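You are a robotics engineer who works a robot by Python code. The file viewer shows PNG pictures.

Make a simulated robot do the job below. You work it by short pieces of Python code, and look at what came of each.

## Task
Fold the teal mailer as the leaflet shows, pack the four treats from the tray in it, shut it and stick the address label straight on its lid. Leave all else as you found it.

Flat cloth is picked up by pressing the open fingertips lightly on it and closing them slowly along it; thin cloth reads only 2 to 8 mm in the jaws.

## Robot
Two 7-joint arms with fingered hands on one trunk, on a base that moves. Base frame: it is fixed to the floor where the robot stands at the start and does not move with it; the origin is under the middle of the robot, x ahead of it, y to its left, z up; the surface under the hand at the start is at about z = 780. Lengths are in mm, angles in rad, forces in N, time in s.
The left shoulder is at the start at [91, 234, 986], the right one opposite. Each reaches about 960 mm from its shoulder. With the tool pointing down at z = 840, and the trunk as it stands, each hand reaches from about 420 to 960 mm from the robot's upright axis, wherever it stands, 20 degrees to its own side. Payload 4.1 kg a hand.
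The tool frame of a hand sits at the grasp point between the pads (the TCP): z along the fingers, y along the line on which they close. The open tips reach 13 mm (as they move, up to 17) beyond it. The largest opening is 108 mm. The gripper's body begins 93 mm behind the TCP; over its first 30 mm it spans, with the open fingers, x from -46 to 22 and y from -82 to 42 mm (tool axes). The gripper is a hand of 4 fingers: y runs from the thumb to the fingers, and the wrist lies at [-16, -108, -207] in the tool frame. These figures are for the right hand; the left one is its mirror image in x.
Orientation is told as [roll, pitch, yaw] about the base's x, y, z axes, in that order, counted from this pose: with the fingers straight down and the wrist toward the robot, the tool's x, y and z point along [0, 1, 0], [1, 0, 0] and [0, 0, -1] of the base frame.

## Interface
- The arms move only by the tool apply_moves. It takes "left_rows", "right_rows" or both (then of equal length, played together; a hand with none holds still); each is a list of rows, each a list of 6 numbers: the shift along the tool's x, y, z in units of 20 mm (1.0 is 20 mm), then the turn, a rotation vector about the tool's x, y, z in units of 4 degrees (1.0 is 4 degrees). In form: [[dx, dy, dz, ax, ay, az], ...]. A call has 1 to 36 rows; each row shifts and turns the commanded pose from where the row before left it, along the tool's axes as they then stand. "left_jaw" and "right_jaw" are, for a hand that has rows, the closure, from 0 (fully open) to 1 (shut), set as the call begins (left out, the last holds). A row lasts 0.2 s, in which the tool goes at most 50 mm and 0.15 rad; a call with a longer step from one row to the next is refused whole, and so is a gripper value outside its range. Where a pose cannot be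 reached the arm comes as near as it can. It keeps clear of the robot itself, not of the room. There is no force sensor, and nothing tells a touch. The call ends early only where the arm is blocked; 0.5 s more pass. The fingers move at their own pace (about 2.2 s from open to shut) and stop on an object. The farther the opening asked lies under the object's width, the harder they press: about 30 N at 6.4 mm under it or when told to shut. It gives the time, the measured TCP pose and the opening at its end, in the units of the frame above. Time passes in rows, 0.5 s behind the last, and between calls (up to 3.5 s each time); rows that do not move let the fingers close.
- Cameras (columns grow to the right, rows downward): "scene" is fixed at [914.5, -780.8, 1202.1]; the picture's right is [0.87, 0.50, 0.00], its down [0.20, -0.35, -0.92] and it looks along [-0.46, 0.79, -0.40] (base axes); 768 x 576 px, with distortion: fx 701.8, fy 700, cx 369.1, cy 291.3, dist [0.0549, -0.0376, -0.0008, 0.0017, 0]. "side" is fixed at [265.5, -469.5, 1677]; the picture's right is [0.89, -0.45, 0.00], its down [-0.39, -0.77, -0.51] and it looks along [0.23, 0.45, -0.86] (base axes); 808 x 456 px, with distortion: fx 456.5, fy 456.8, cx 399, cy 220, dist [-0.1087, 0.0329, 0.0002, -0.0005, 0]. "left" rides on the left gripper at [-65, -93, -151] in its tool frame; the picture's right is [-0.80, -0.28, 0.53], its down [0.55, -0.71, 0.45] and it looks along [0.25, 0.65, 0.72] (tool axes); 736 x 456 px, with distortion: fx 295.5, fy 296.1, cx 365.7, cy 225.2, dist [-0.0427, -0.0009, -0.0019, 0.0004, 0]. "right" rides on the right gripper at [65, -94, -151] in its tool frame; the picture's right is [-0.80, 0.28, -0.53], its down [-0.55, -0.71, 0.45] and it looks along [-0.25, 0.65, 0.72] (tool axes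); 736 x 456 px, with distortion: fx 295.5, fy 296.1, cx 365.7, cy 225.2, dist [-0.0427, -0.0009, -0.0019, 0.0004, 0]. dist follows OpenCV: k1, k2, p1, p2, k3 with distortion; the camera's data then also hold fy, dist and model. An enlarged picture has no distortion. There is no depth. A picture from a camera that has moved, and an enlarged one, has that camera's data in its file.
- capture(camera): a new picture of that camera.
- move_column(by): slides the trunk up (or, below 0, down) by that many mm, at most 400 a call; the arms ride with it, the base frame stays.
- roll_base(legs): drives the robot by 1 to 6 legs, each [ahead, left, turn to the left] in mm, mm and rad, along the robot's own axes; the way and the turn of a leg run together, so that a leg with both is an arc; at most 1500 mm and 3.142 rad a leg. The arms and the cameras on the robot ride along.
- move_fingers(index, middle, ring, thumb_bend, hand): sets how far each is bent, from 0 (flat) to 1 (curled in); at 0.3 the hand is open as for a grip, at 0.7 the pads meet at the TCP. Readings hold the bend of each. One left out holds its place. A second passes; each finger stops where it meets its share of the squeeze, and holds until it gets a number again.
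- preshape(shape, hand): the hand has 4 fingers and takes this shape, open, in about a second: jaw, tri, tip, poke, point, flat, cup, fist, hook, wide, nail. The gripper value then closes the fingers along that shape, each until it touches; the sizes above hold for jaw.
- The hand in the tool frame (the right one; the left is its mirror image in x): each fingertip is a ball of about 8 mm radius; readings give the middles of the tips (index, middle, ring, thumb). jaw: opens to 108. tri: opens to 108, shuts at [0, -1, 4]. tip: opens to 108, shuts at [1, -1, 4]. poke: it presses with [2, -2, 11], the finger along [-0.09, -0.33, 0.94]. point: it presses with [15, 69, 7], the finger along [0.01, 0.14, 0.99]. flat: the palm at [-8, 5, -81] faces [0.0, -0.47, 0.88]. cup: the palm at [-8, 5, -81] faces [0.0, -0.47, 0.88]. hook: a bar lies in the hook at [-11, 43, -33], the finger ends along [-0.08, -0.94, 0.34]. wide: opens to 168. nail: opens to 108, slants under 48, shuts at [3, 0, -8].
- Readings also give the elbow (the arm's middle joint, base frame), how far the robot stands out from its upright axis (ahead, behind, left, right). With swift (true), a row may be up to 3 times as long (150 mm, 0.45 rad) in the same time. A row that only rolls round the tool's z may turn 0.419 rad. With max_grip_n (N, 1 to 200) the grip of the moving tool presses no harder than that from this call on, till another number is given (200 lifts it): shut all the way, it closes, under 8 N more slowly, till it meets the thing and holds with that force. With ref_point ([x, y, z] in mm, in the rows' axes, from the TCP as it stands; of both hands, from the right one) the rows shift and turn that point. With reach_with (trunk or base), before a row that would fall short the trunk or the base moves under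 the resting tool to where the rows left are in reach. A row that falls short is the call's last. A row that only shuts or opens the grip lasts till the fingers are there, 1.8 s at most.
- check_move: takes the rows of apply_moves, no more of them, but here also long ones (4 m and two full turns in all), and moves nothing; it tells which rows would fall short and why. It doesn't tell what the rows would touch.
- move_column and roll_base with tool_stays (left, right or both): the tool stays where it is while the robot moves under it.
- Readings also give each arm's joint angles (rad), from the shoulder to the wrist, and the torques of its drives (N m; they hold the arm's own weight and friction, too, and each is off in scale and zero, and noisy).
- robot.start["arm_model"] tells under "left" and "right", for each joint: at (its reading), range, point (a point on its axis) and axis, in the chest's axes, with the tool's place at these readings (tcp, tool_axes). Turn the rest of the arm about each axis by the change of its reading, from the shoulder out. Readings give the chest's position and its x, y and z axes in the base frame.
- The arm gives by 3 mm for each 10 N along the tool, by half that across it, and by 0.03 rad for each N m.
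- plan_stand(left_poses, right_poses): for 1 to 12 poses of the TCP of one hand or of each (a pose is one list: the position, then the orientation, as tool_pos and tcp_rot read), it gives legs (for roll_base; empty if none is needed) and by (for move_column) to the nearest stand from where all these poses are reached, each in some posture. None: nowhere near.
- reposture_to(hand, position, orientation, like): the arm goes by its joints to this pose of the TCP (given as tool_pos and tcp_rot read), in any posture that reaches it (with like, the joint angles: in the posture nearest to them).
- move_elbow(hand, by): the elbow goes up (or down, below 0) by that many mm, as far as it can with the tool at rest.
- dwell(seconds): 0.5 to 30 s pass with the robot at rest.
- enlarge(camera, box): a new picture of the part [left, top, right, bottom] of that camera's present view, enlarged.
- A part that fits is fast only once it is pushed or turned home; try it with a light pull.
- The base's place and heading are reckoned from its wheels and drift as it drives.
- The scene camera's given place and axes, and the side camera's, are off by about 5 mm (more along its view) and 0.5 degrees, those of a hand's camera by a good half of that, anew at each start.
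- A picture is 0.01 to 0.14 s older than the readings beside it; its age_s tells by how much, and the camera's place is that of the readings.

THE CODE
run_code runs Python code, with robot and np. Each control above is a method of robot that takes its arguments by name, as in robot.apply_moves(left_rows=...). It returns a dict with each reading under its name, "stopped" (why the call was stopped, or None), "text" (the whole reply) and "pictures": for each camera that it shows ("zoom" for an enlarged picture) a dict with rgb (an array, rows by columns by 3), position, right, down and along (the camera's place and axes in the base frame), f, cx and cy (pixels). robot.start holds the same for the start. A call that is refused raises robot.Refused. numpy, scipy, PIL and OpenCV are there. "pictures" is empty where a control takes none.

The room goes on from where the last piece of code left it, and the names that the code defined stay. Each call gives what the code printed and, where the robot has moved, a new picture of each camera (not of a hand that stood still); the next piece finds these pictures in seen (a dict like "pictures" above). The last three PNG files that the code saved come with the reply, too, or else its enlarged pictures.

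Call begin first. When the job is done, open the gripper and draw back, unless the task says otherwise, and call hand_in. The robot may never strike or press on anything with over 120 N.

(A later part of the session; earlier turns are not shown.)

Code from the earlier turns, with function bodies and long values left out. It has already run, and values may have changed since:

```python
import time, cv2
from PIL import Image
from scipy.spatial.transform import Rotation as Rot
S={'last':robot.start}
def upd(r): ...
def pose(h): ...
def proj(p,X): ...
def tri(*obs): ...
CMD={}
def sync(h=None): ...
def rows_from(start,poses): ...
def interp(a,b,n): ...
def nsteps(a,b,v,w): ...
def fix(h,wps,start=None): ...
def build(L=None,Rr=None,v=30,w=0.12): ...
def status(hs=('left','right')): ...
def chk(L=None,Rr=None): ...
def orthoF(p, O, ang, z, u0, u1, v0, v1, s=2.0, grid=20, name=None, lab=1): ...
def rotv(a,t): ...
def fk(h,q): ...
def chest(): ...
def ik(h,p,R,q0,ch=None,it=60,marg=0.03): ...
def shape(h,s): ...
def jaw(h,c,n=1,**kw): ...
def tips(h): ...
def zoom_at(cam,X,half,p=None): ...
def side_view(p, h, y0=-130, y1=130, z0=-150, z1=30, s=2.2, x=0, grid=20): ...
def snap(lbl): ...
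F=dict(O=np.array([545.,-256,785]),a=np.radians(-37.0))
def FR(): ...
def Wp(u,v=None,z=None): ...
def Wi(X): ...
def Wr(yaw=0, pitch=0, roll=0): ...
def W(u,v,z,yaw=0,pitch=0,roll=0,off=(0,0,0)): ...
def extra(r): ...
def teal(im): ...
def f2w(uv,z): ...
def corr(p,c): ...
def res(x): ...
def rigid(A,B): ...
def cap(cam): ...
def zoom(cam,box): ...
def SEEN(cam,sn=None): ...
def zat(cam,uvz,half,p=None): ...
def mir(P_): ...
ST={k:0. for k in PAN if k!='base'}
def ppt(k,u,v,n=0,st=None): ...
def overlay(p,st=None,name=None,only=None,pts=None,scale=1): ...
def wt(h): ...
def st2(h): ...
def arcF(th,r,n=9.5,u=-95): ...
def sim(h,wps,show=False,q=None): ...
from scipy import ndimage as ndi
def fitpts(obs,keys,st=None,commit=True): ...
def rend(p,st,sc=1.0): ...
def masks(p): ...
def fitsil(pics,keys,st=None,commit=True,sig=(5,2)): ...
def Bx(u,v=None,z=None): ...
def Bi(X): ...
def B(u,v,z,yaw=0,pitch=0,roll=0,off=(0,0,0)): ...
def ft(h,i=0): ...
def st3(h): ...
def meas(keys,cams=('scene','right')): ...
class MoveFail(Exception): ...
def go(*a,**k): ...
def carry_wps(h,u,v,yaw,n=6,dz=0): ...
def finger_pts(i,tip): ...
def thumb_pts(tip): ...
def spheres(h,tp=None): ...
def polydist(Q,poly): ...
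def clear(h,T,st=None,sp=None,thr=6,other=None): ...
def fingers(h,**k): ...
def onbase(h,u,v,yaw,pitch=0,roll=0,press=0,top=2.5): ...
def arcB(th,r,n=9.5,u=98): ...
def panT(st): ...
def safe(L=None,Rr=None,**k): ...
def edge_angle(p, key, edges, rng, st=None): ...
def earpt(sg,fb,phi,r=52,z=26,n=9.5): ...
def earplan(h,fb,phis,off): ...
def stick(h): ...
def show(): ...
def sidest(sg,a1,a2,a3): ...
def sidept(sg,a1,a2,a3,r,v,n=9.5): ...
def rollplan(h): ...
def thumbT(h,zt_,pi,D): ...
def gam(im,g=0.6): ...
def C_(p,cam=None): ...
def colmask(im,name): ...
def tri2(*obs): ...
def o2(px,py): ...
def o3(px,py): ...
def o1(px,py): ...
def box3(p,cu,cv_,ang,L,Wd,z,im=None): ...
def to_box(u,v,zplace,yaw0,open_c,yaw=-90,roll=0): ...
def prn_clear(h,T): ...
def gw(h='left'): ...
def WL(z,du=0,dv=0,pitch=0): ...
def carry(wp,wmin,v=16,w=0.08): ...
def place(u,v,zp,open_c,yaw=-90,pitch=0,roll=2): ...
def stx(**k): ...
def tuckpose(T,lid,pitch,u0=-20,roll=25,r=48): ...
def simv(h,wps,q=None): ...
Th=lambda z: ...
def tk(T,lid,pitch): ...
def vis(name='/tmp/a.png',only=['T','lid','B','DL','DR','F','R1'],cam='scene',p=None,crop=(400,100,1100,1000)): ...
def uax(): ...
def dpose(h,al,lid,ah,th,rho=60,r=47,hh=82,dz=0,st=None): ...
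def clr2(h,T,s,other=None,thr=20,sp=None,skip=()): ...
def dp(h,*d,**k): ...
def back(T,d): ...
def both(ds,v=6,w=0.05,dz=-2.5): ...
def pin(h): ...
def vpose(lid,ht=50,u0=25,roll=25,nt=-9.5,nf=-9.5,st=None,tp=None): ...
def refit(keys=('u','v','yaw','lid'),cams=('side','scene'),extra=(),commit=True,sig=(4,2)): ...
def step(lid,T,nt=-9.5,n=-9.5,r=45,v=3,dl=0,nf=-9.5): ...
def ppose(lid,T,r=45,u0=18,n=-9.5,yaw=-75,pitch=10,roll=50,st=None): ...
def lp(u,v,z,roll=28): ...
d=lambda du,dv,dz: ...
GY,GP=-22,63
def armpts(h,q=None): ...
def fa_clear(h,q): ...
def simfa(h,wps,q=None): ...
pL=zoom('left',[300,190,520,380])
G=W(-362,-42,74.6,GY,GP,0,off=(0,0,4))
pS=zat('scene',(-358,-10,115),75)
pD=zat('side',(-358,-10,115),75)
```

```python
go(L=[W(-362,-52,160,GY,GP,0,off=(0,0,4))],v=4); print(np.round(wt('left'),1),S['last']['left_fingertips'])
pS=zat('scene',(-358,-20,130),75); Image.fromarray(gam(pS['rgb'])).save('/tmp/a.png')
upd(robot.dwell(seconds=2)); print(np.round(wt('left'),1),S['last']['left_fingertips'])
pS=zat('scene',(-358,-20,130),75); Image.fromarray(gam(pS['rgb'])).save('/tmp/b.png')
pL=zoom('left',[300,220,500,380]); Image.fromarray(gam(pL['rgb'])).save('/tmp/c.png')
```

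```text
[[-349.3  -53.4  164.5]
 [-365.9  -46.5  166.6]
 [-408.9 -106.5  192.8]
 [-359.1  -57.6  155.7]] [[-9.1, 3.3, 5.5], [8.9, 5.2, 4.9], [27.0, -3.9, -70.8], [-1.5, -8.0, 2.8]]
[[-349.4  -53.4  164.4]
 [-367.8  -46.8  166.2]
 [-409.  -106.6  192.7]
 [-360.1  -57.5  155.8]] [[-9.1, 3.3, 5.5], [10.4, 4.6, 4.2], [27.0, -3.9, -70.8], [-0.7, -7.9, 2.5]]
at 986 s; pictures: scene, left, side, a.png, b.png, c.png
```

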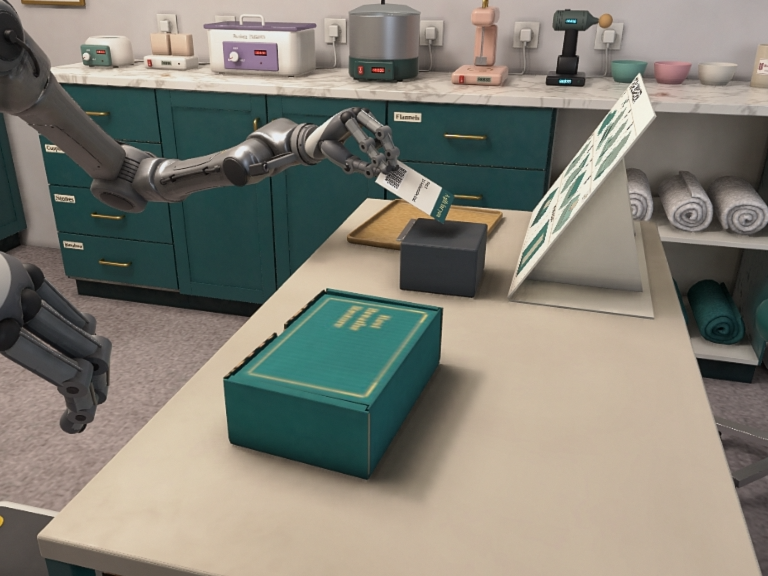

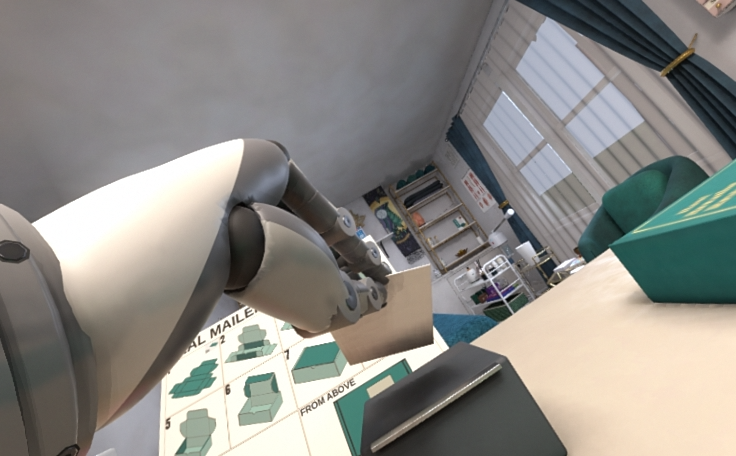

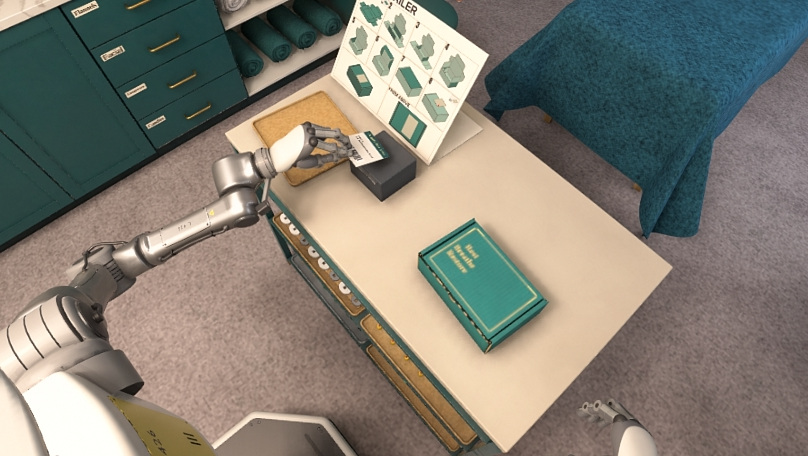

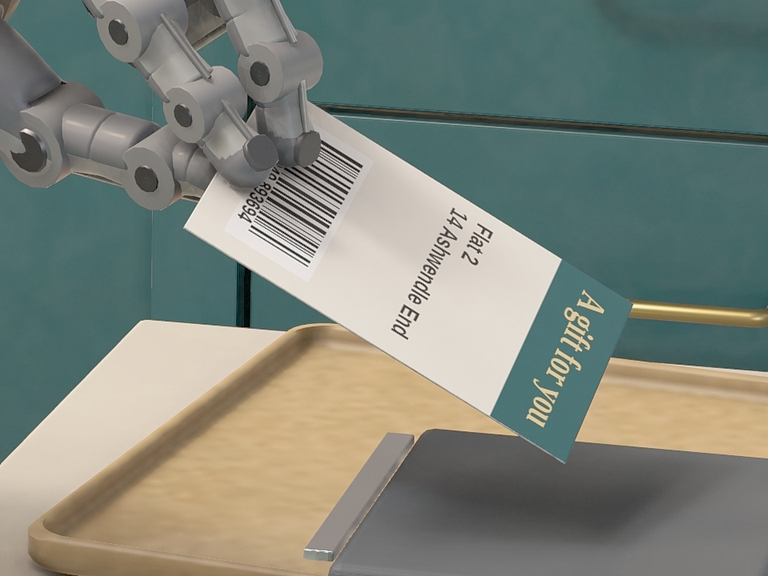

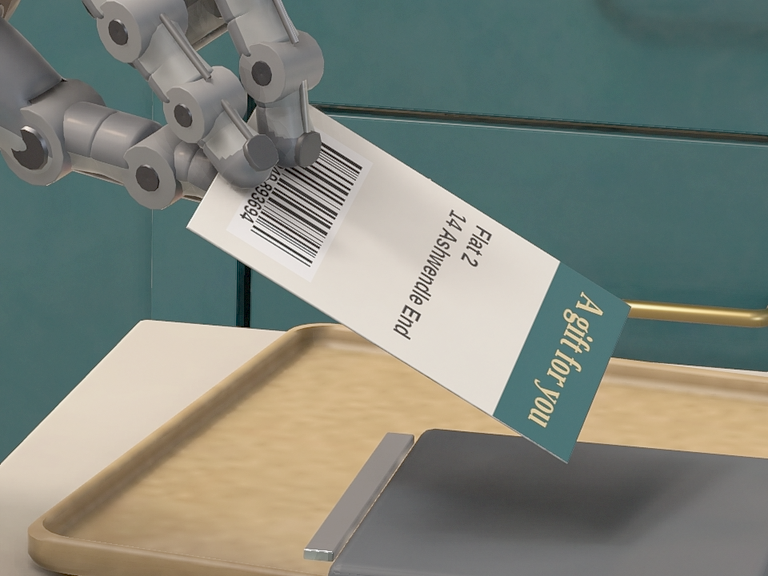

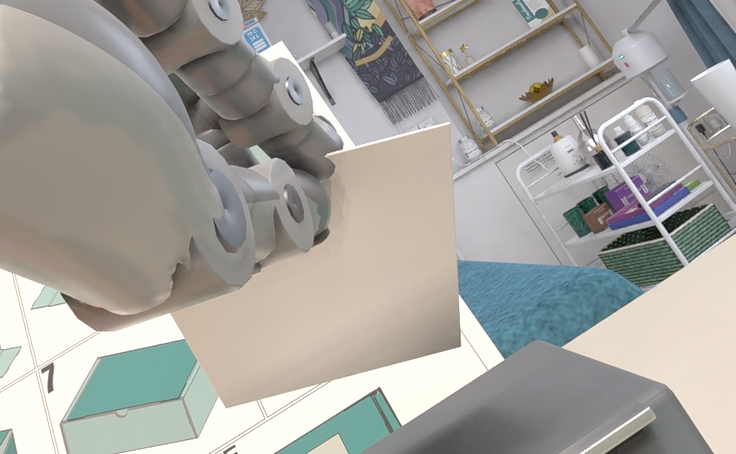

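```python
ST.update(u=0.2,v=-9.5,yaw=-6.0,lid=92,B=90,T=88,DL=88,DR=88)
def LP(u,v,z,yaw=GY,pit=GP,roll=0): return B(u,v,z,yaw,pit,roll,off=(0,0,4))
for pit in (60,66,72,78):
    for z in (90,95): print(pit,z,clr2('left',LP(20,-44,z,GY,pit),ST,sp=spheres('left'),thr=10), '| table',clr2('left',LP(20,-44,z,GY,pit),ST,sp=spheres('left'),thr=40).count('table'))
wp=[W(-340,-65,178,GY,GP,0,off=(0,0,4)),W(-180,-70,178,GY-3,GP+3,0,off=(0,0,4)),LP(18,-46,165,GY,70)]
simfa('left',wp+[LP(20,-44,92,GY,70)]); print(chk(L=wp+[LP(20,-44,92,GY,70)])['text'].split('\n')[0])
safe(L=wp,v=14,w=0.06); st3('left'); print(fa_clear('left',S['last']['left_joint angles']))
pS=zat('scene',(20,-10,110),90); Image.fromarray(pS['rgb']).save('/tmp/a.png')
pD=zat('side',(20,-10,110),100); Image.fromarray(pD['rgb']).save('/tmp/b.png')
```

```text
60 90 thT/lid:5 thM/F:7 thD/F:7 thD/lid:7 thM/lid:10 thD/T:10 | table 0
60 95  | table 0
66 90 thM/F:4 thD/F:4 thT/lid:5 thD/lid:5 thM/lid:7 thD/T:8 thM/T:8 | table 0
66 95 thM/F:9 thD/F:9 thT/lid:10 | table 0
72 90 thM/F:0 thD/F:1 thM/lid:4 thD/lid:4 thT/lid:4 thM/T:5 thD/T:5 | table 0
72 95 thM/F:5 thD/F:6 thM/lid:8 thD/lid:8 thT/lid:9 thM/T:10 thD/T:10 | table 0
78 90 thM/F:-3 thD/F:-2 thM/lid:0 thD/lid:0 thM/T:2 thD/T:2 thT/lid:4 | table 0
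78 95 thM/F:2 thD/F:3 thM/lid:5 thD/lid:5 thM/T:7 thD/T:7 thT/lid:9 | table 0
   [-341.  -68.  180.] err 0.0 margin 0.34 forearm 139 [-0.03  0.75 -0.03  2.17  0.57 -0.22  0.24] [-382. -301.  161.]
   [-182.  -73.  180.] err 0.0 margin 0.24 forearm 141 [ 0.07  0.36 -0.22  2.27  0.27 -0.42  0.16] [-233. -304.  155.]
   [ 12. -60. 166.] err 0.0 margin 0.25 forearm 101 [ 0.13 -0.08 -0.46  2.06 -0.01 -0.34 -0.01] [ -51. -289.  136.]
   [ 14. -59.  93.] err 0.0 margin 0.33 forearm 33 [ 0.06 -0.06 -0.48  1.92  0.03 -0.13 -0.05] [ -50. -288.   66.]
every row is in reach
left tcp [ 20.8 -48.1 167.8] err [4.4 0.9 1.4] tips [[32.0, -47.8, 169.5], [13.2, -39.2, 170.7], [-29.0, -101.4, 188.7], [21.5, -49.5, 158.7]] w 0.0 q [ 0.15 -0.04 -0.5   2.04 -0.2  -0.32  0.2 ]
(111.1, array([ -45., -287.,  126.]))
at 992 s; pictures: scene, left, side, a.png, b.png
```

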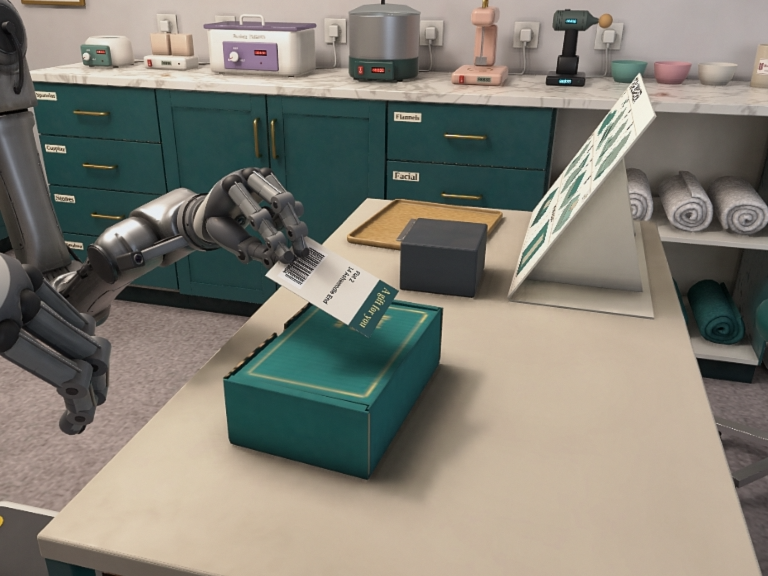

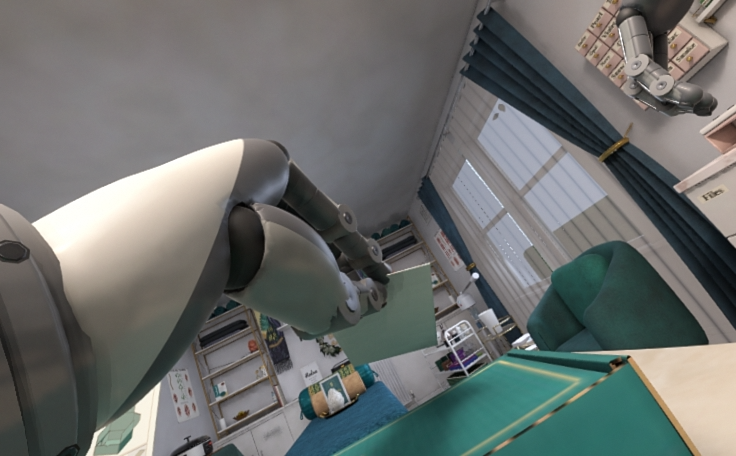

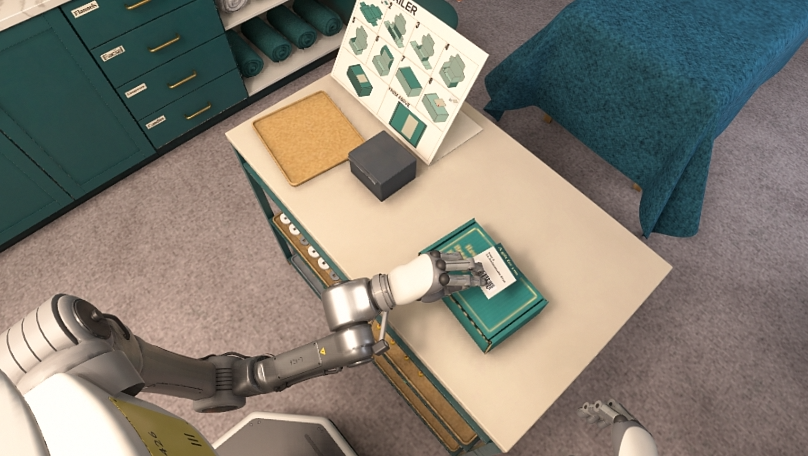

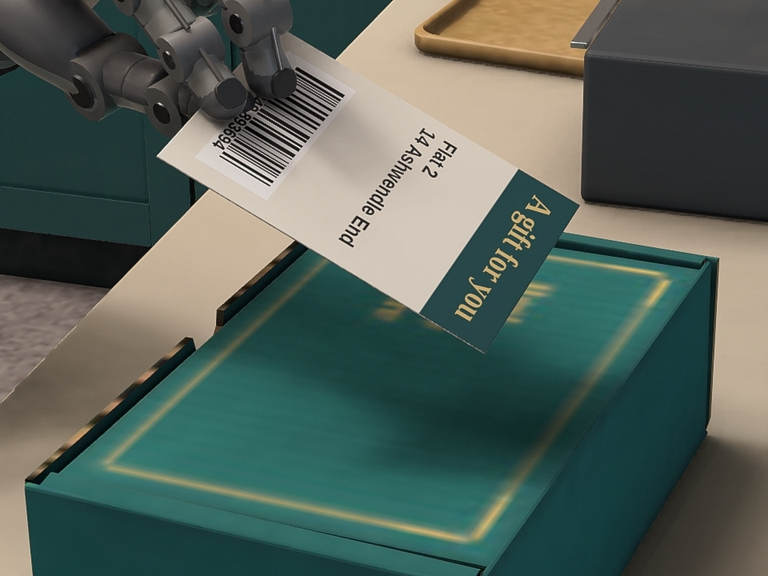

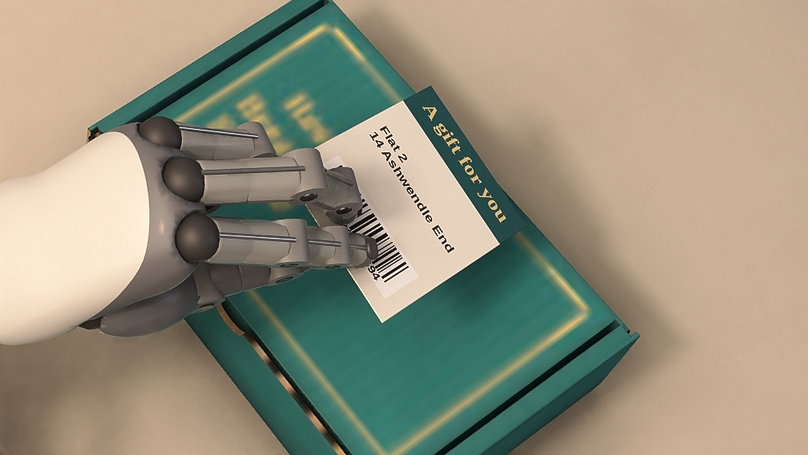

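```python
from scipy.optimize import least_squares
LBL={'NR':(38,-57),'BR':(38,34.6),'FR':(38,57),'FL':(-38,57),'BL':(-38,34.6),'NL':(-38,-57)}
def lblX(x,Q):
    Q=np.atleast_2d(np.array(Q,float)); Q=np.c_[Q,np.zeros(len(Q))]
    return Q@Rot.from_euler('YXZ'[::-1],[x[5],x[3],x[4]],degrees=True).as_matrix().T+x[:3]   # yaw, then tilt about x, then roll about y ; work frame
def lblfit(obs,x0):
    f=lambda x: np.concatenate([(proj(p,Wp(lblX(x,LBL[k])))[0]-uv) for p,d in obs for k,uv in d.items()])
    r=least_squares(f,x0,loss='soft_l1'); return r.x,np.abs(r.fun).max()
def lbledge(pics,x,it=3,free=(0,1,2,3,4,5)):
    E=[((38,-55),(38,33),(1,0)),((-38,-55),(-38,33),(-1,0)),((-36,34.6),(36,34.6),(0,1)),((-36,-57),(36,-57),(0,-1))]; x=np.array(x,float); free=list(free)
    for w in ([14,7,4] if it==3 else [5,4]):
        O=[]
        for p in pics:
            g=cv2.GaussianBlur(p['rgb'][...,0].astype('f4'),(0,0),0.8)
            for a,b,n in E:
                Q=np.linspace(a,b,40); uv=proj(p,Wp(lblX(x,Q))); t=uv[-1]-uv[0]; t/=np.linalg.norm(t); nn=np.array([t[1],-t[0]])
                if (proj(p,Wp(lblX(x,Q[20]+n)))[0]-uv[20])@nn<0: nn=-nn
                s=np.arange(-w-2,w+2.01,0.25)
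                for q,c in zip(Q,uv):
                    P=c+s[:,None]*nn; y=ndi.map_coordinates(g,[P[:,1],P[:,0]],order=1); d=y[:-16]-y[16:]; i=np.argmax(d)
                    if d[i]>45 and y[i]>125 and 0<i<len(d)-1:
                        seg=y[i:i+17]; m=(seg[0]+seg[-1])/2; j=np.argmax(seg<m); fr=(seg[j-1]-m)/(seg[j-1]-seg[j]+1e-6); O.append((p,q,c+nn*(s[i+j-1]+0.25*fr),nn))
        def f(z):
            xx=x.copy(); xx[free]=z; out=[]
            for p in pics:
                o=[k for k in O if k[0] is p]
                if o: out.append(((proj(p,Wp(lblX(xx,[k[1] for k in o])))-np.array([k[2] for k in o]))*np.array([k[3] for k in o])).sum(1))
            return np.concatenate(out)
        r=least_squares(f,x[free],loss='cauchy',f_scale=0.7); x[free]=r.x
    return x,len(O),float(np.median(np.abs(r.fun)))
def lblshow(x):
    C=Bi(lblX(x,[LBL[k] for k in ('NL','NR','FR','FL')])); print('centre',np.round(Bi(x[:3]),1),'tilt %.1f roll %.1f yaw %.1f'%(x[3],x[4],x[5]-ST['yaw']),'NL,NR,FR,FL',np.round(C,1).tolist())
def lblover(p,x,name):
    im=np.ascontiguousarray(p['rgb']).copy(); uv=proj(p,Wp(lblX(x,[LBL[k] for k in ('NL','NR','FR','FL')])))
    cv2.polylines(im,[np.int32(uv*16)],True,(255,0,0),1,cv2.LINE_AA,4); Image.fromarray(im).save(name)
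x,e=lblfit([(pS,{'NR':(157,156),'BR':(419,313),'FR':(485,353),'FL':(579,205),'BL':(519,169)}),(pD,{'NR':(383,322),'BR':(499,245),'FL':(431,86),'BL':(403,101)})],[20,-10,140,-25,10,-6]); lblshow(x); print(e)
x,n,e=lbledge([pS,pD],x); lblshow(x); print(n,e); XL=x
lblover(pS,x,'/tmp/a.png'); lblover(pD,x,'/tmp/b.png')
for nm,a,b in (('FR',(473,540),(588,316)),('FL',(668,279),(327,26)),('NR',(106,466),(389,455))):
    X,e=tri((pS,a),(pD,b)); print(nm,np.round(Bi(Wi(X)),1),np.round(e,1))
```

```text
centre [ 19.5  -1.8 146.3] tilt -25.4 roll 14.5 yaw 4.2 NL,NR,FR,FL [[-13.7, -51.7, 179.4], [60.2, -54.5, 162.2], [52.8, 48.2, 113.3], [-21.2, 51.0, 130.5]]
2.752383700669327
centre [ 19.5  -2.1 146.3] tilt -25.6 roll 14.0 yaw 4.2 NL,NR,FR,FL [[-13.8, -52.1, 179.2], [60.3, -54.7, 162.7], [52.8, 47.9, 113.4], [-21.3, 50.4, 129.9]]
222 0.15468931230383448
FR [94.1 60.1 75.7] [1.3 1.3]
FL [-92.9  60.1  73.2] [0.6 0.6]
NR [ 92.4 -58.   73. ] [0.4 0.4]
at 992 s; pictures: a.png, b.png
```

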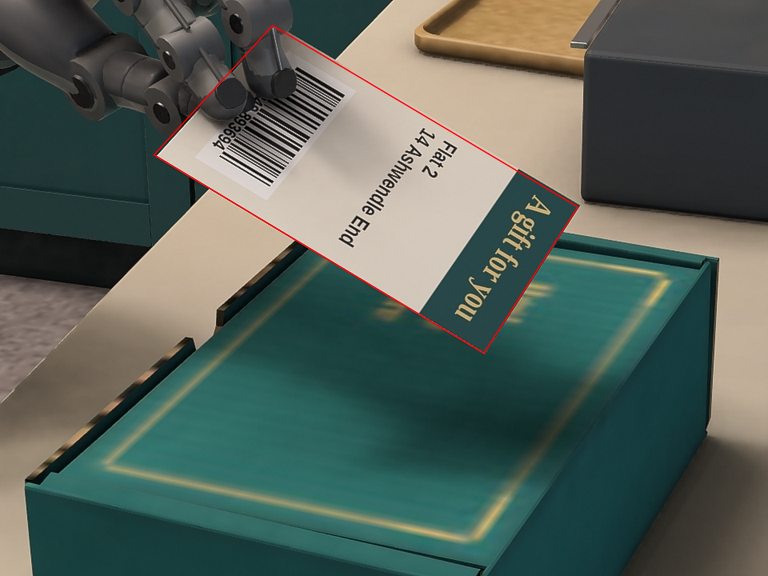

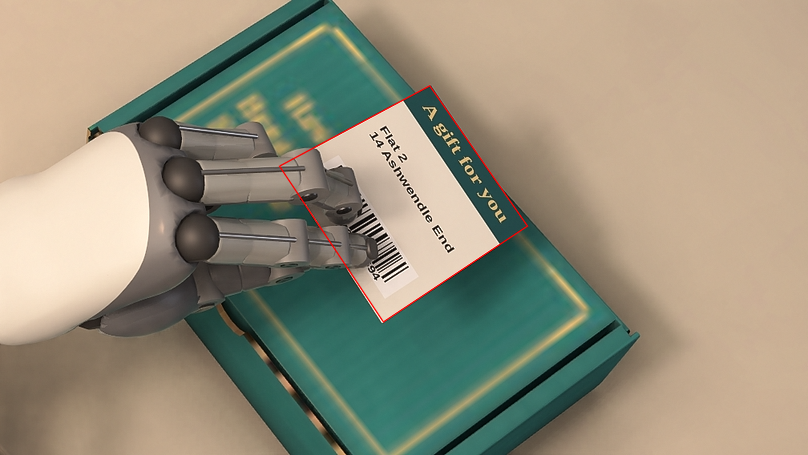

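```python
def Rl(x): return Rot.from_euler('ZXY',[x[5],x[3],x[4]],degrees=True).as_matrix()
def flatinfo(x,piv):
    R=Rl(x); n=R[:,2]; ax=np.cross(n,[0,0,1.]); Rf=Rot.from_rotvec(ax/np.linalg.norm(ax)*np.arccos(n[2])).as_matrix(); R2=Rf@R
    c=piv+Rf@(x[:3]-piv); return np.degrees(np.arctan2(R2[1,0],R2[0,0]))-ST['yaw'],Bi(c),(piv-x[:3])@R
print(flatinfo(XL,pin('left')), Bi(pin('left')))
def rotB(ax,deg):
    a=F['a']+np.radians(ST['yaw']); A={'u':[np.cos(a),np.sin(a),0],'v':[-np.sin(a),np.cos(a),0],'z':[0,0,1]}[ax]; return Rot.from_rotvec(np.array(A)*np.radians(deg)).as_matrix()
HP=dict(u=15.5,v=-47.5,dy=-1.0,rv=-8,pit=70)
def LQ(z,**k):
    h=dict(HP); h.update(k); R=rotB('z',h['dy'])@rotB('v',h['rv'])@Wr(ST['yaw']+GY,h['pit'],0); return (Wp(*Bx(h['u'],h['v'],z))-R@np.array([0,0,4.]),R)
simfa('left',[LQ(135),LQ(92)]); print(clr2('left',LQ(92),ST,sp=spheres('left'),thr=12))
def look(x0,fit=True):
    global pS,pD
    c=tuple(x0[:3]); pS=zat('scene',c,85); pD=zat('side',c,95)
    x,n,e=lbledge([pS,pD],x0); x,n,e=lbledge([pS,pD],x); lblshow(x); print(n,round(e,2)); lblover(pS,x,'/tmp/a.png'); lblover(pD,x,'/tmp/b.png'); return x
def predict(x,T0,T1):
    Ra=Rot.from_euler('z',F['a']).as_matrix(); D=Ra.T@T1[1]@T0[1].T@Ra; R=D@Rl(x); c=Wi(T1[0])+D@(x[:3]-Wi(T0[0])); e=Rot.from_matrix(R).as_euler('ZXY',degrees=True); return np.r_[c,e[1],e[2],e[0]]
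T0=pose('left'); jaw('left',1.0,n=2,max_grip_n=6)
go(L=[LQ(135)],v=6,w=0.04); XL=look(predict(XL,T0,pose('left'))); print(flatinfo(XL,pin('left')), Bi(pin('left')))
```

```text
(np.float64(0.9970131419808146), array([ 21.19025966,   1.37835345, 167.34785628]), array([ 1.66094705e-02, -4.78903799e+01, -2.96558687e+00])) [ 22.04017282 -46.50448703 164.38226941]
   [  9. -62. 136.] err 0.0 margin 0.34 forearm 64 [ 0.08 -0.06 -0.47  1.96 -0.13 -0.14  0.24] [ -51. -285.   85.]
   [  9. -62.  93.] err 0.0 margin 0.34 forearm 27 [ 0.04 -0.06 -0.47  1.87 -0.11 -0.01  0.21] [ -51. -286.   44.]
thM/F:1 thD/F:1 thD/lid:5 thT/lid:6 thM/lid:6 thD/T:6 thM/T:7
centre [ 21.6  -3.7 116.2] tilt -24.0 roll 6.9 yaw -1.8 NL,NR,FR,FL [[-17.7, -52.7, 143.5], [57.6, -58.7, 135.2], [60.9, 45.3, 88.8], [-14.4, 51.4, 97.1]]
244 0.24
(np.float64(-3.2743286076629516), array([ 22.63616655,  -0.43361872, 135.30191878]), array([ -0.05191143, -46.57510074,  -1.88269841])) [ 19.92412317 -46.92972097 133.41922038]
at 995 s; pictures: scene, left, side, a.png, b.png
```

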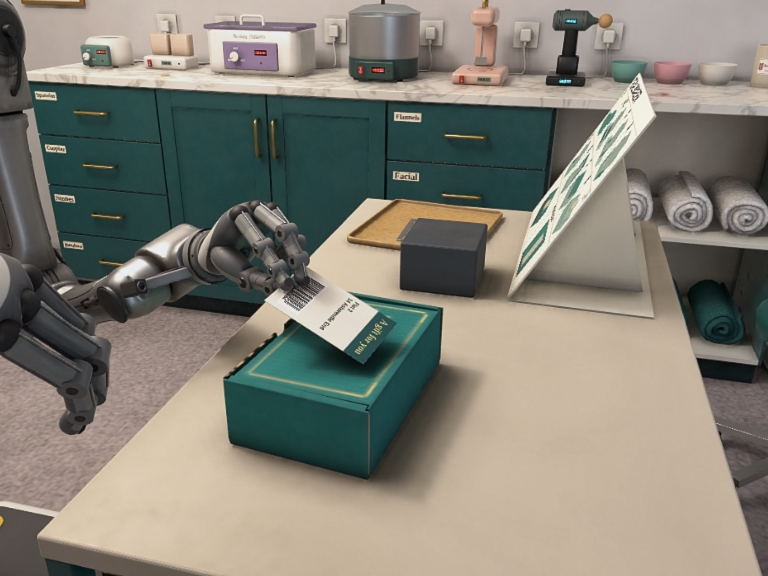

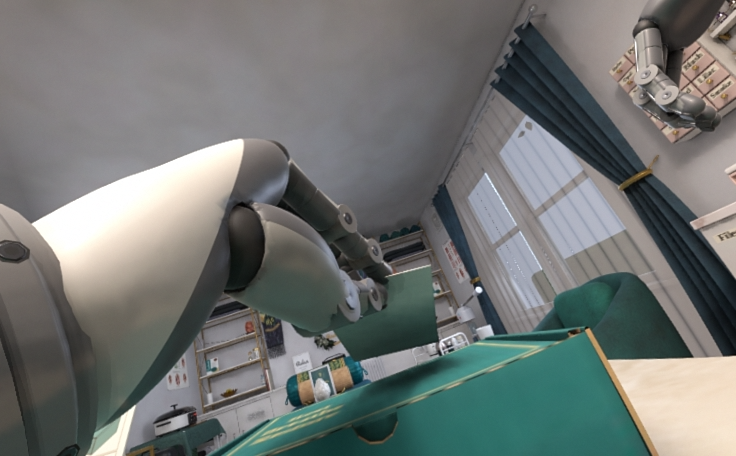

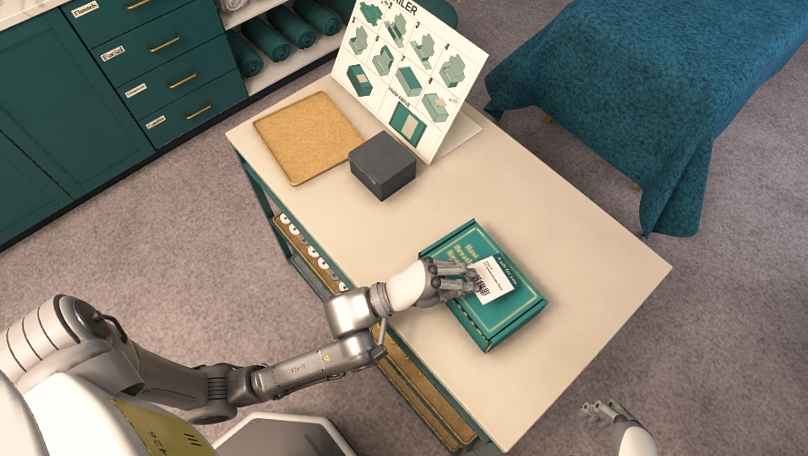

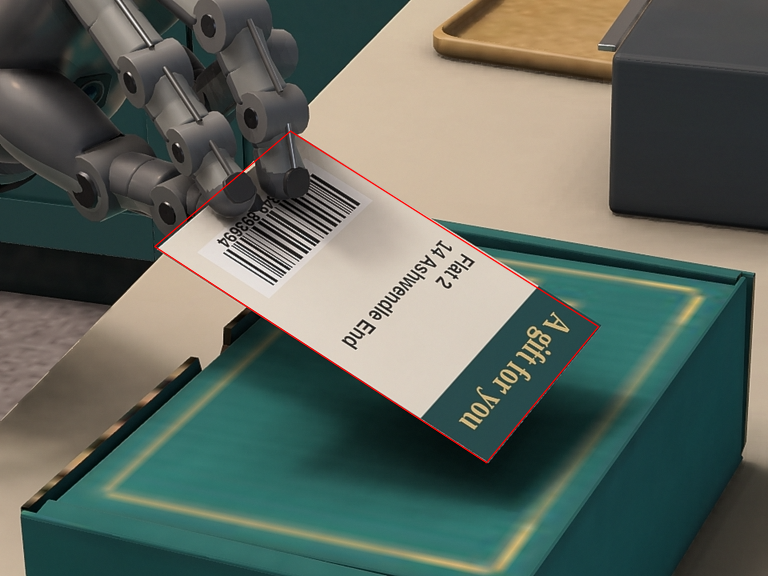

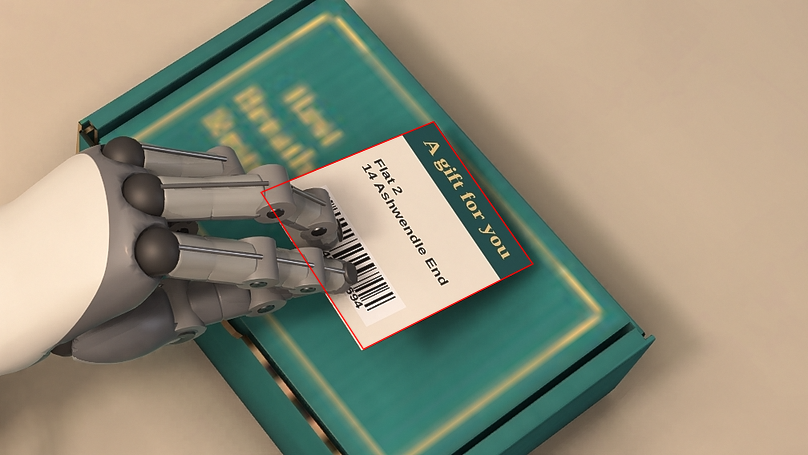

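```python
HP.update(dy=2.0,u=16.0)
T0=pose('left'); go(L=[LQ(128,v=-39),LQ(119,v=-38)],v=3,w=0.03); XL=look(predict(XL,T0,pose('left'))); print(flatinfo(XL,pin('left')), Bi(pin('left')))
```

```text
centre [ 19.3   7.2 101.7] tilt -22.4 roll 6.8 yaw 1.7 NL,NR,FR,FL [[-16.9, -44.8, 127.7], [58.6, -46.0, 119.3], [55.5, 59.3, 75.8], [-20.1, 60.5, 84.2]]
257 0.37
(np.float64(0.36535195403884835), array([ 20.02015961,   9.86502992, 119.75808915]), array([  0.17810676, -46.77560993,  -2.39593918])) [ 20.49652983 -36.90849333 117.36214996]
at 997 s; pictures: scene, left, side, a.png, b.png
```

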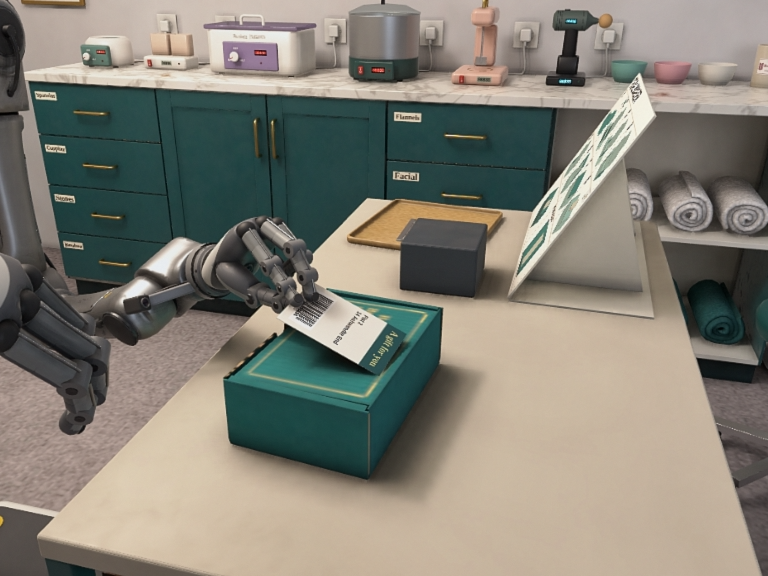

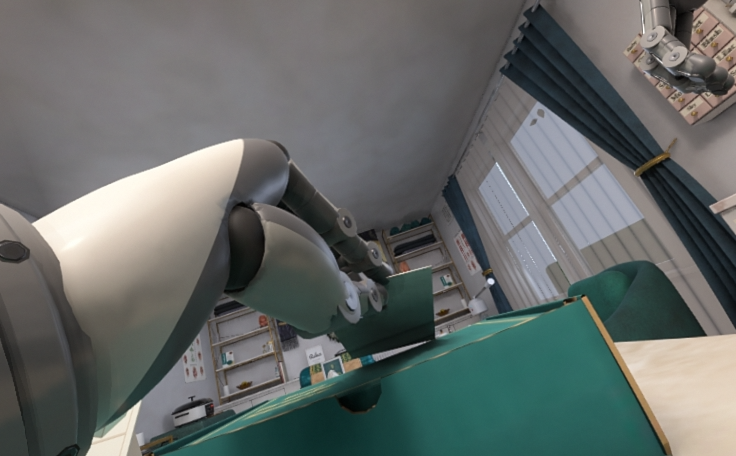

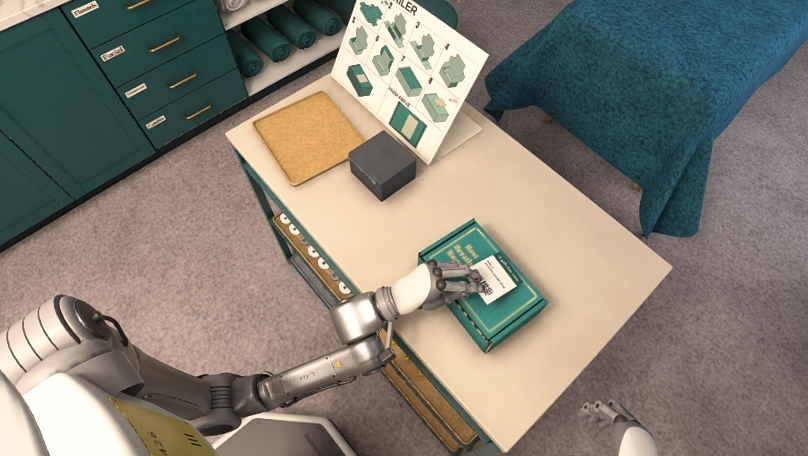

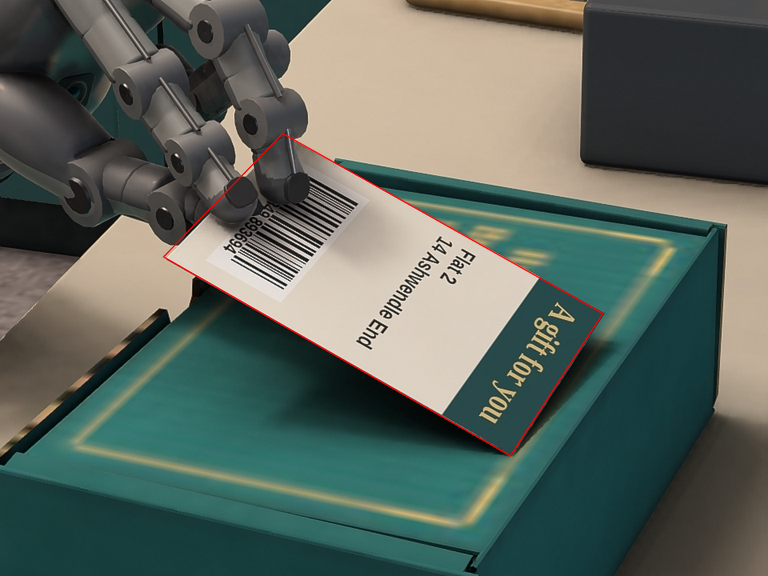

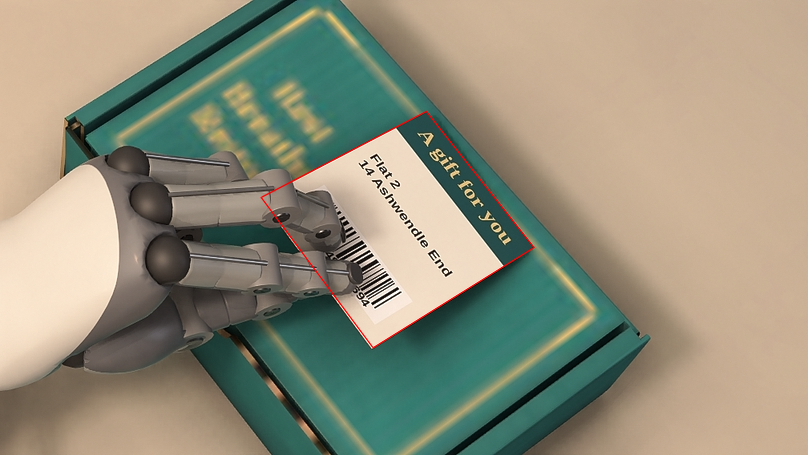

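```python
HP.update(u=16.5,dy=1.5)
T0=pose('left'); go(L=[LQ(117,v=-40),LQ(110,v=-42.5),LQ(103,v=-44.5)],v=3,w=0.03)
x0=XL.copy(); x0[:3]=Bx(20,3.5,91); x0[3]=-15.5; x0[4]=3; x0[5]=ST['yaw']+0.7
XL=look(x0); print(flatinfo(XL,pin('left')), Bi(pin('left')),fa_clear('left',S['last']['left_joint angles']))
```

```text
centre [20.   3.9 91.6] tilt -14.3 roll 2.6 yaw 1.5 NL,NR,FR,FL [[-16.5, -51.8, 107.4], [59.4, -50.7, 104.1], [56.6, 59.7, 75.8], [-19.3, 58.6, 79.2]]
258 0.37
(np.float64(1.1457777337082007), array([ 20.14778602,   4.65036372, 103.56744722]), array([ -0.567361  , -47.71973561,  -3.05481403])) [ 20.53475476 -43.07117566 100.51263319] (47.4, array([ -35., -280.,   41.]))
at 999 s; pictures: scene, left, side, a.png, b.png
```

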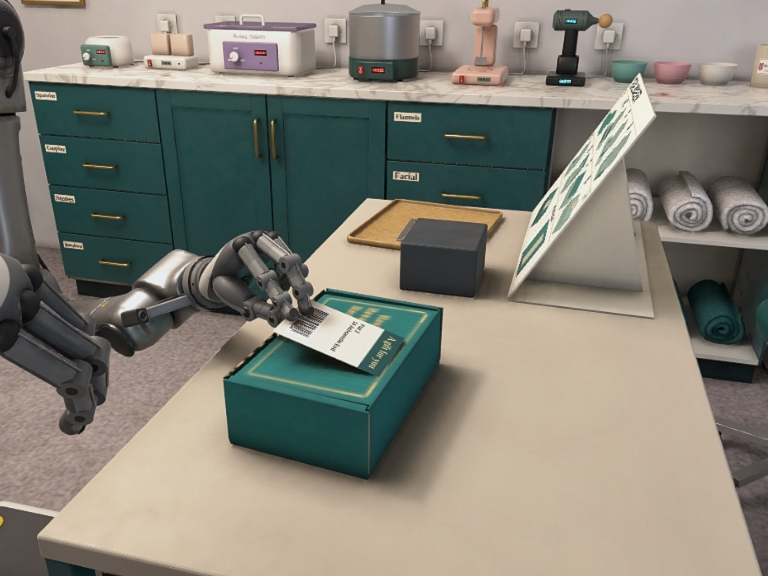

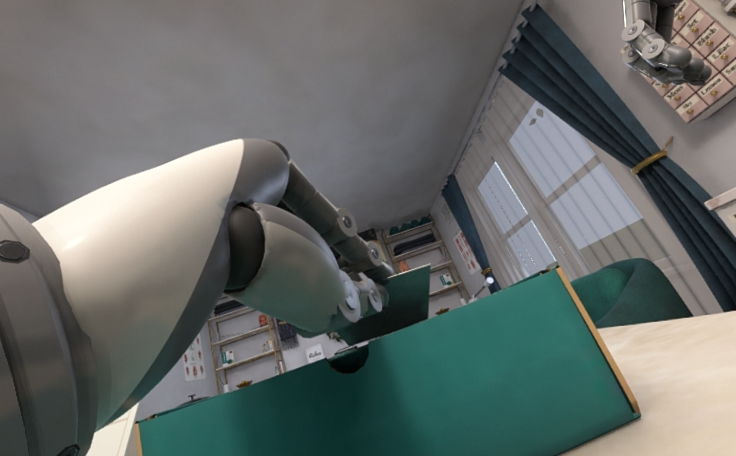

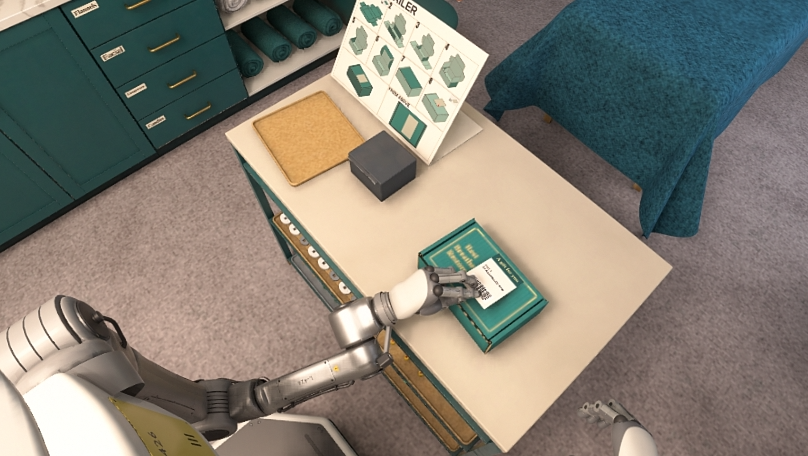

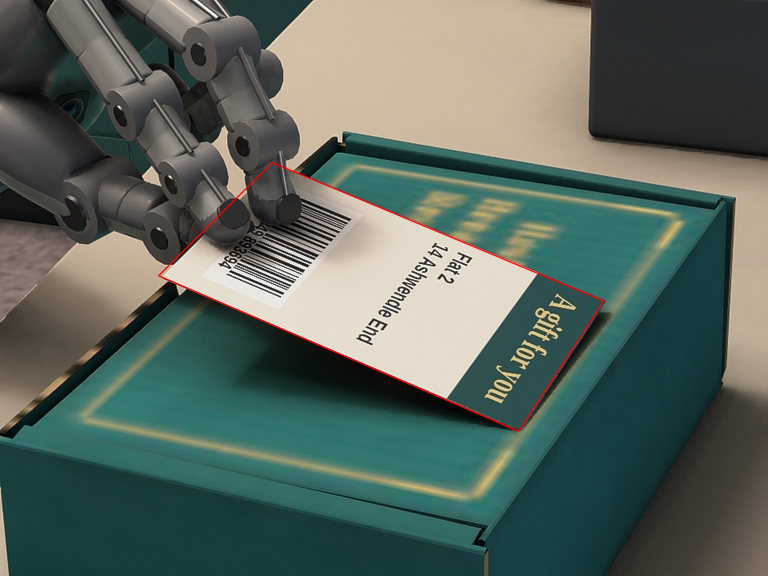

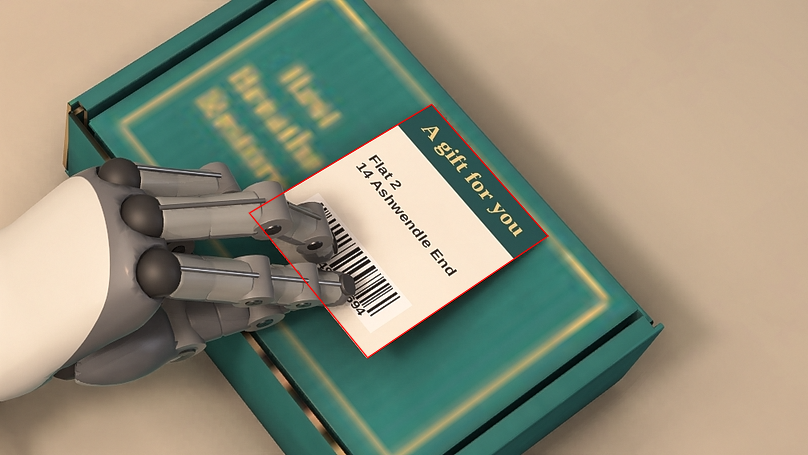

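```python
HP.update(dy=0.2)
go(L=[LQ(98,v=-46),LQ(93,v=-47)],v=2,w=0.02)
x0=XL.copy(); x0[:3]=Bx(20,2.5,86); x0[3]=-9.5; x0[4]=0.5; x0[5]=ST['yaw']+0.3
XL=look(x0); print(flatinfo(XL,pin('left')), Bi(pin('left')),fa_clear('left',S['last']['left_joint angles'])); st3('left'); print(clr2('left',pose('left'),ST,sp=spheres('left'),thr=12))
```

```text
centre [20.6  2.1 85.7] tilt -9.8 roll 0.3 yaw 0.4 NL,NR,FR,FL [[-17.0, -54.3, 95.5], [59.0, -53.9, 95.2], [58.2, 58.5, 75.8], [-17.8, 58.0, 76.2]]
262 0.36
(np.float64(0.39043450237742583), array([20.59372989,  2.38643837, 93.88100091]), array([ -0.5712954 , -47.99952984,  -2.26614257])) [ 20.34953166 -45.61587002  91.61485834] (40.5, array([ -41., -281.,   31.]))
left tcp [ 18.3 -48.   95.2] err [3.7 2.1 1. ] tips [[29.6, -46.1, 97.9], [10.8, -39.3, 97.6], [-34.0, -101.3, 108.8], [20.5, -48.5, 85.5]] w 0.0 q [ 0.03 -0.11 -0.44  1.81 -0.43  0.04  0.48]
thM/F:4 thD/F:4 thT/lid:7 thD/lid:7 thM/lid:7 thM/T:8 thD/T:8
at 1000 s; pictures: scene, left, side, a.png, b.png
```

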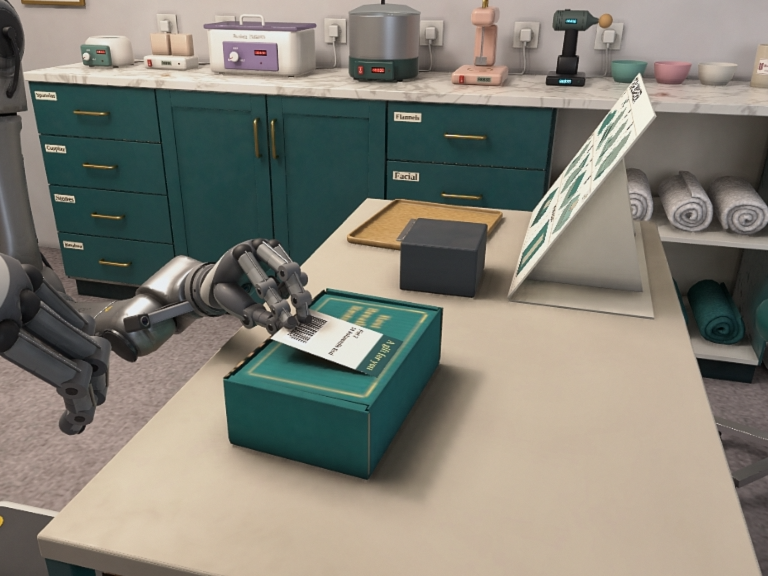

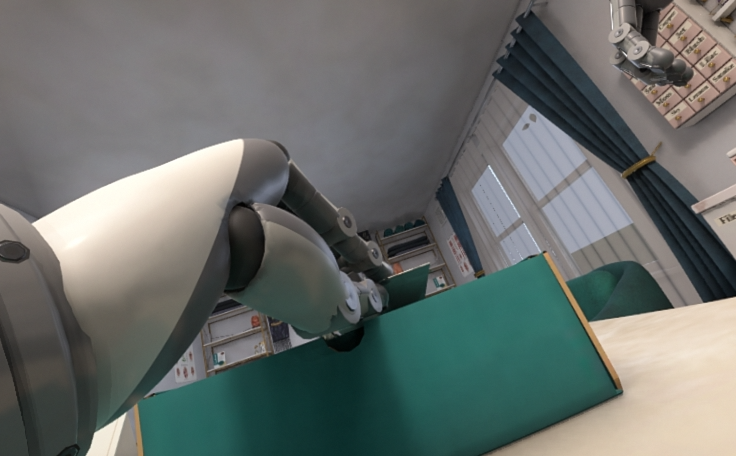

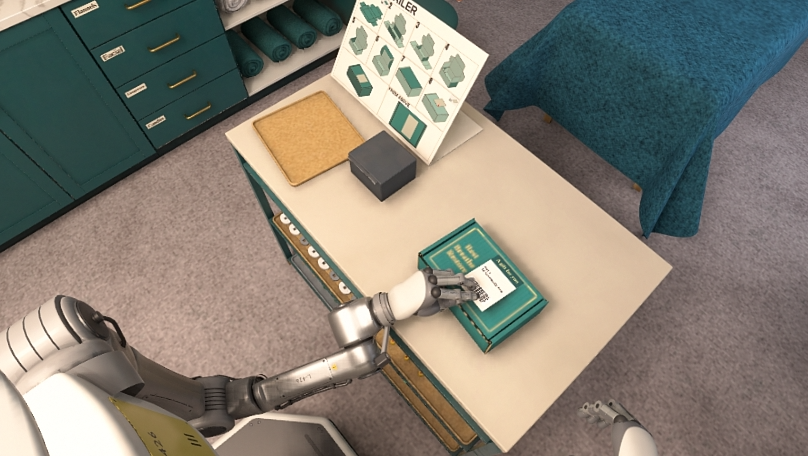

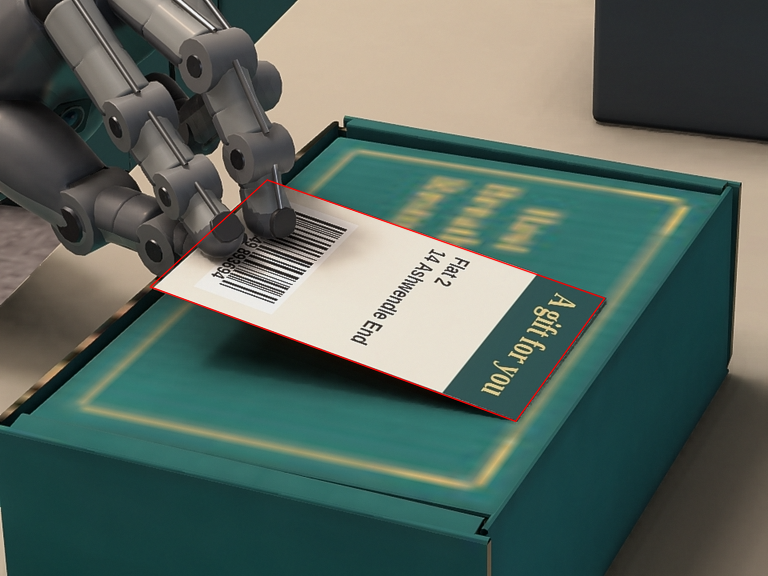

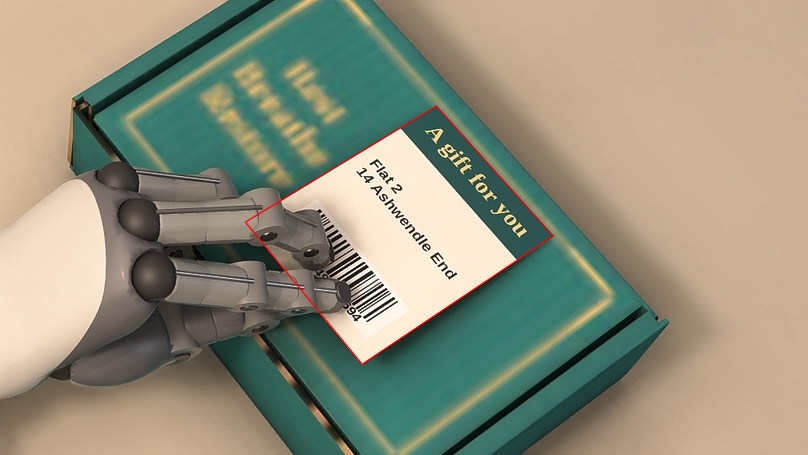

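```python
print([ (k,v) for k,v in S['last'].items() if 'bend' in k and 'left' in k])
fingers('left',index=0.55,middle=0.55); st3('left')
XL=look(XL)
```

```text
[('left_bend', [0.69, 0.71, 1.0, 0.69])]
left tcp [ 18.5 -48.1  95.1] err [3.8 2.  0.9] tips [[30.3, -43.1, 103.0], [10.5, -37.9, 104.2], [-33.6, -101.6, 108.6], [20.6, -48.6, 85.4]] w 5.3 q [ 0.03 -0.11 -0.44  1.81 -0.43  0.04  0.48]
centre [20.4  2.6 86.7] tilt -11.0 roll -0.1 yaw 1.1 NL,NR,FR,FL [[-16.5, -54.1, 97.6], [59.5, -52.6, 97.7], [57.3, 59.3, 75.9], [-18.7, 57.8, 75.8]]
263 0.35
at 1002 s; pictures: scene, left, side, a.png, b.png
```

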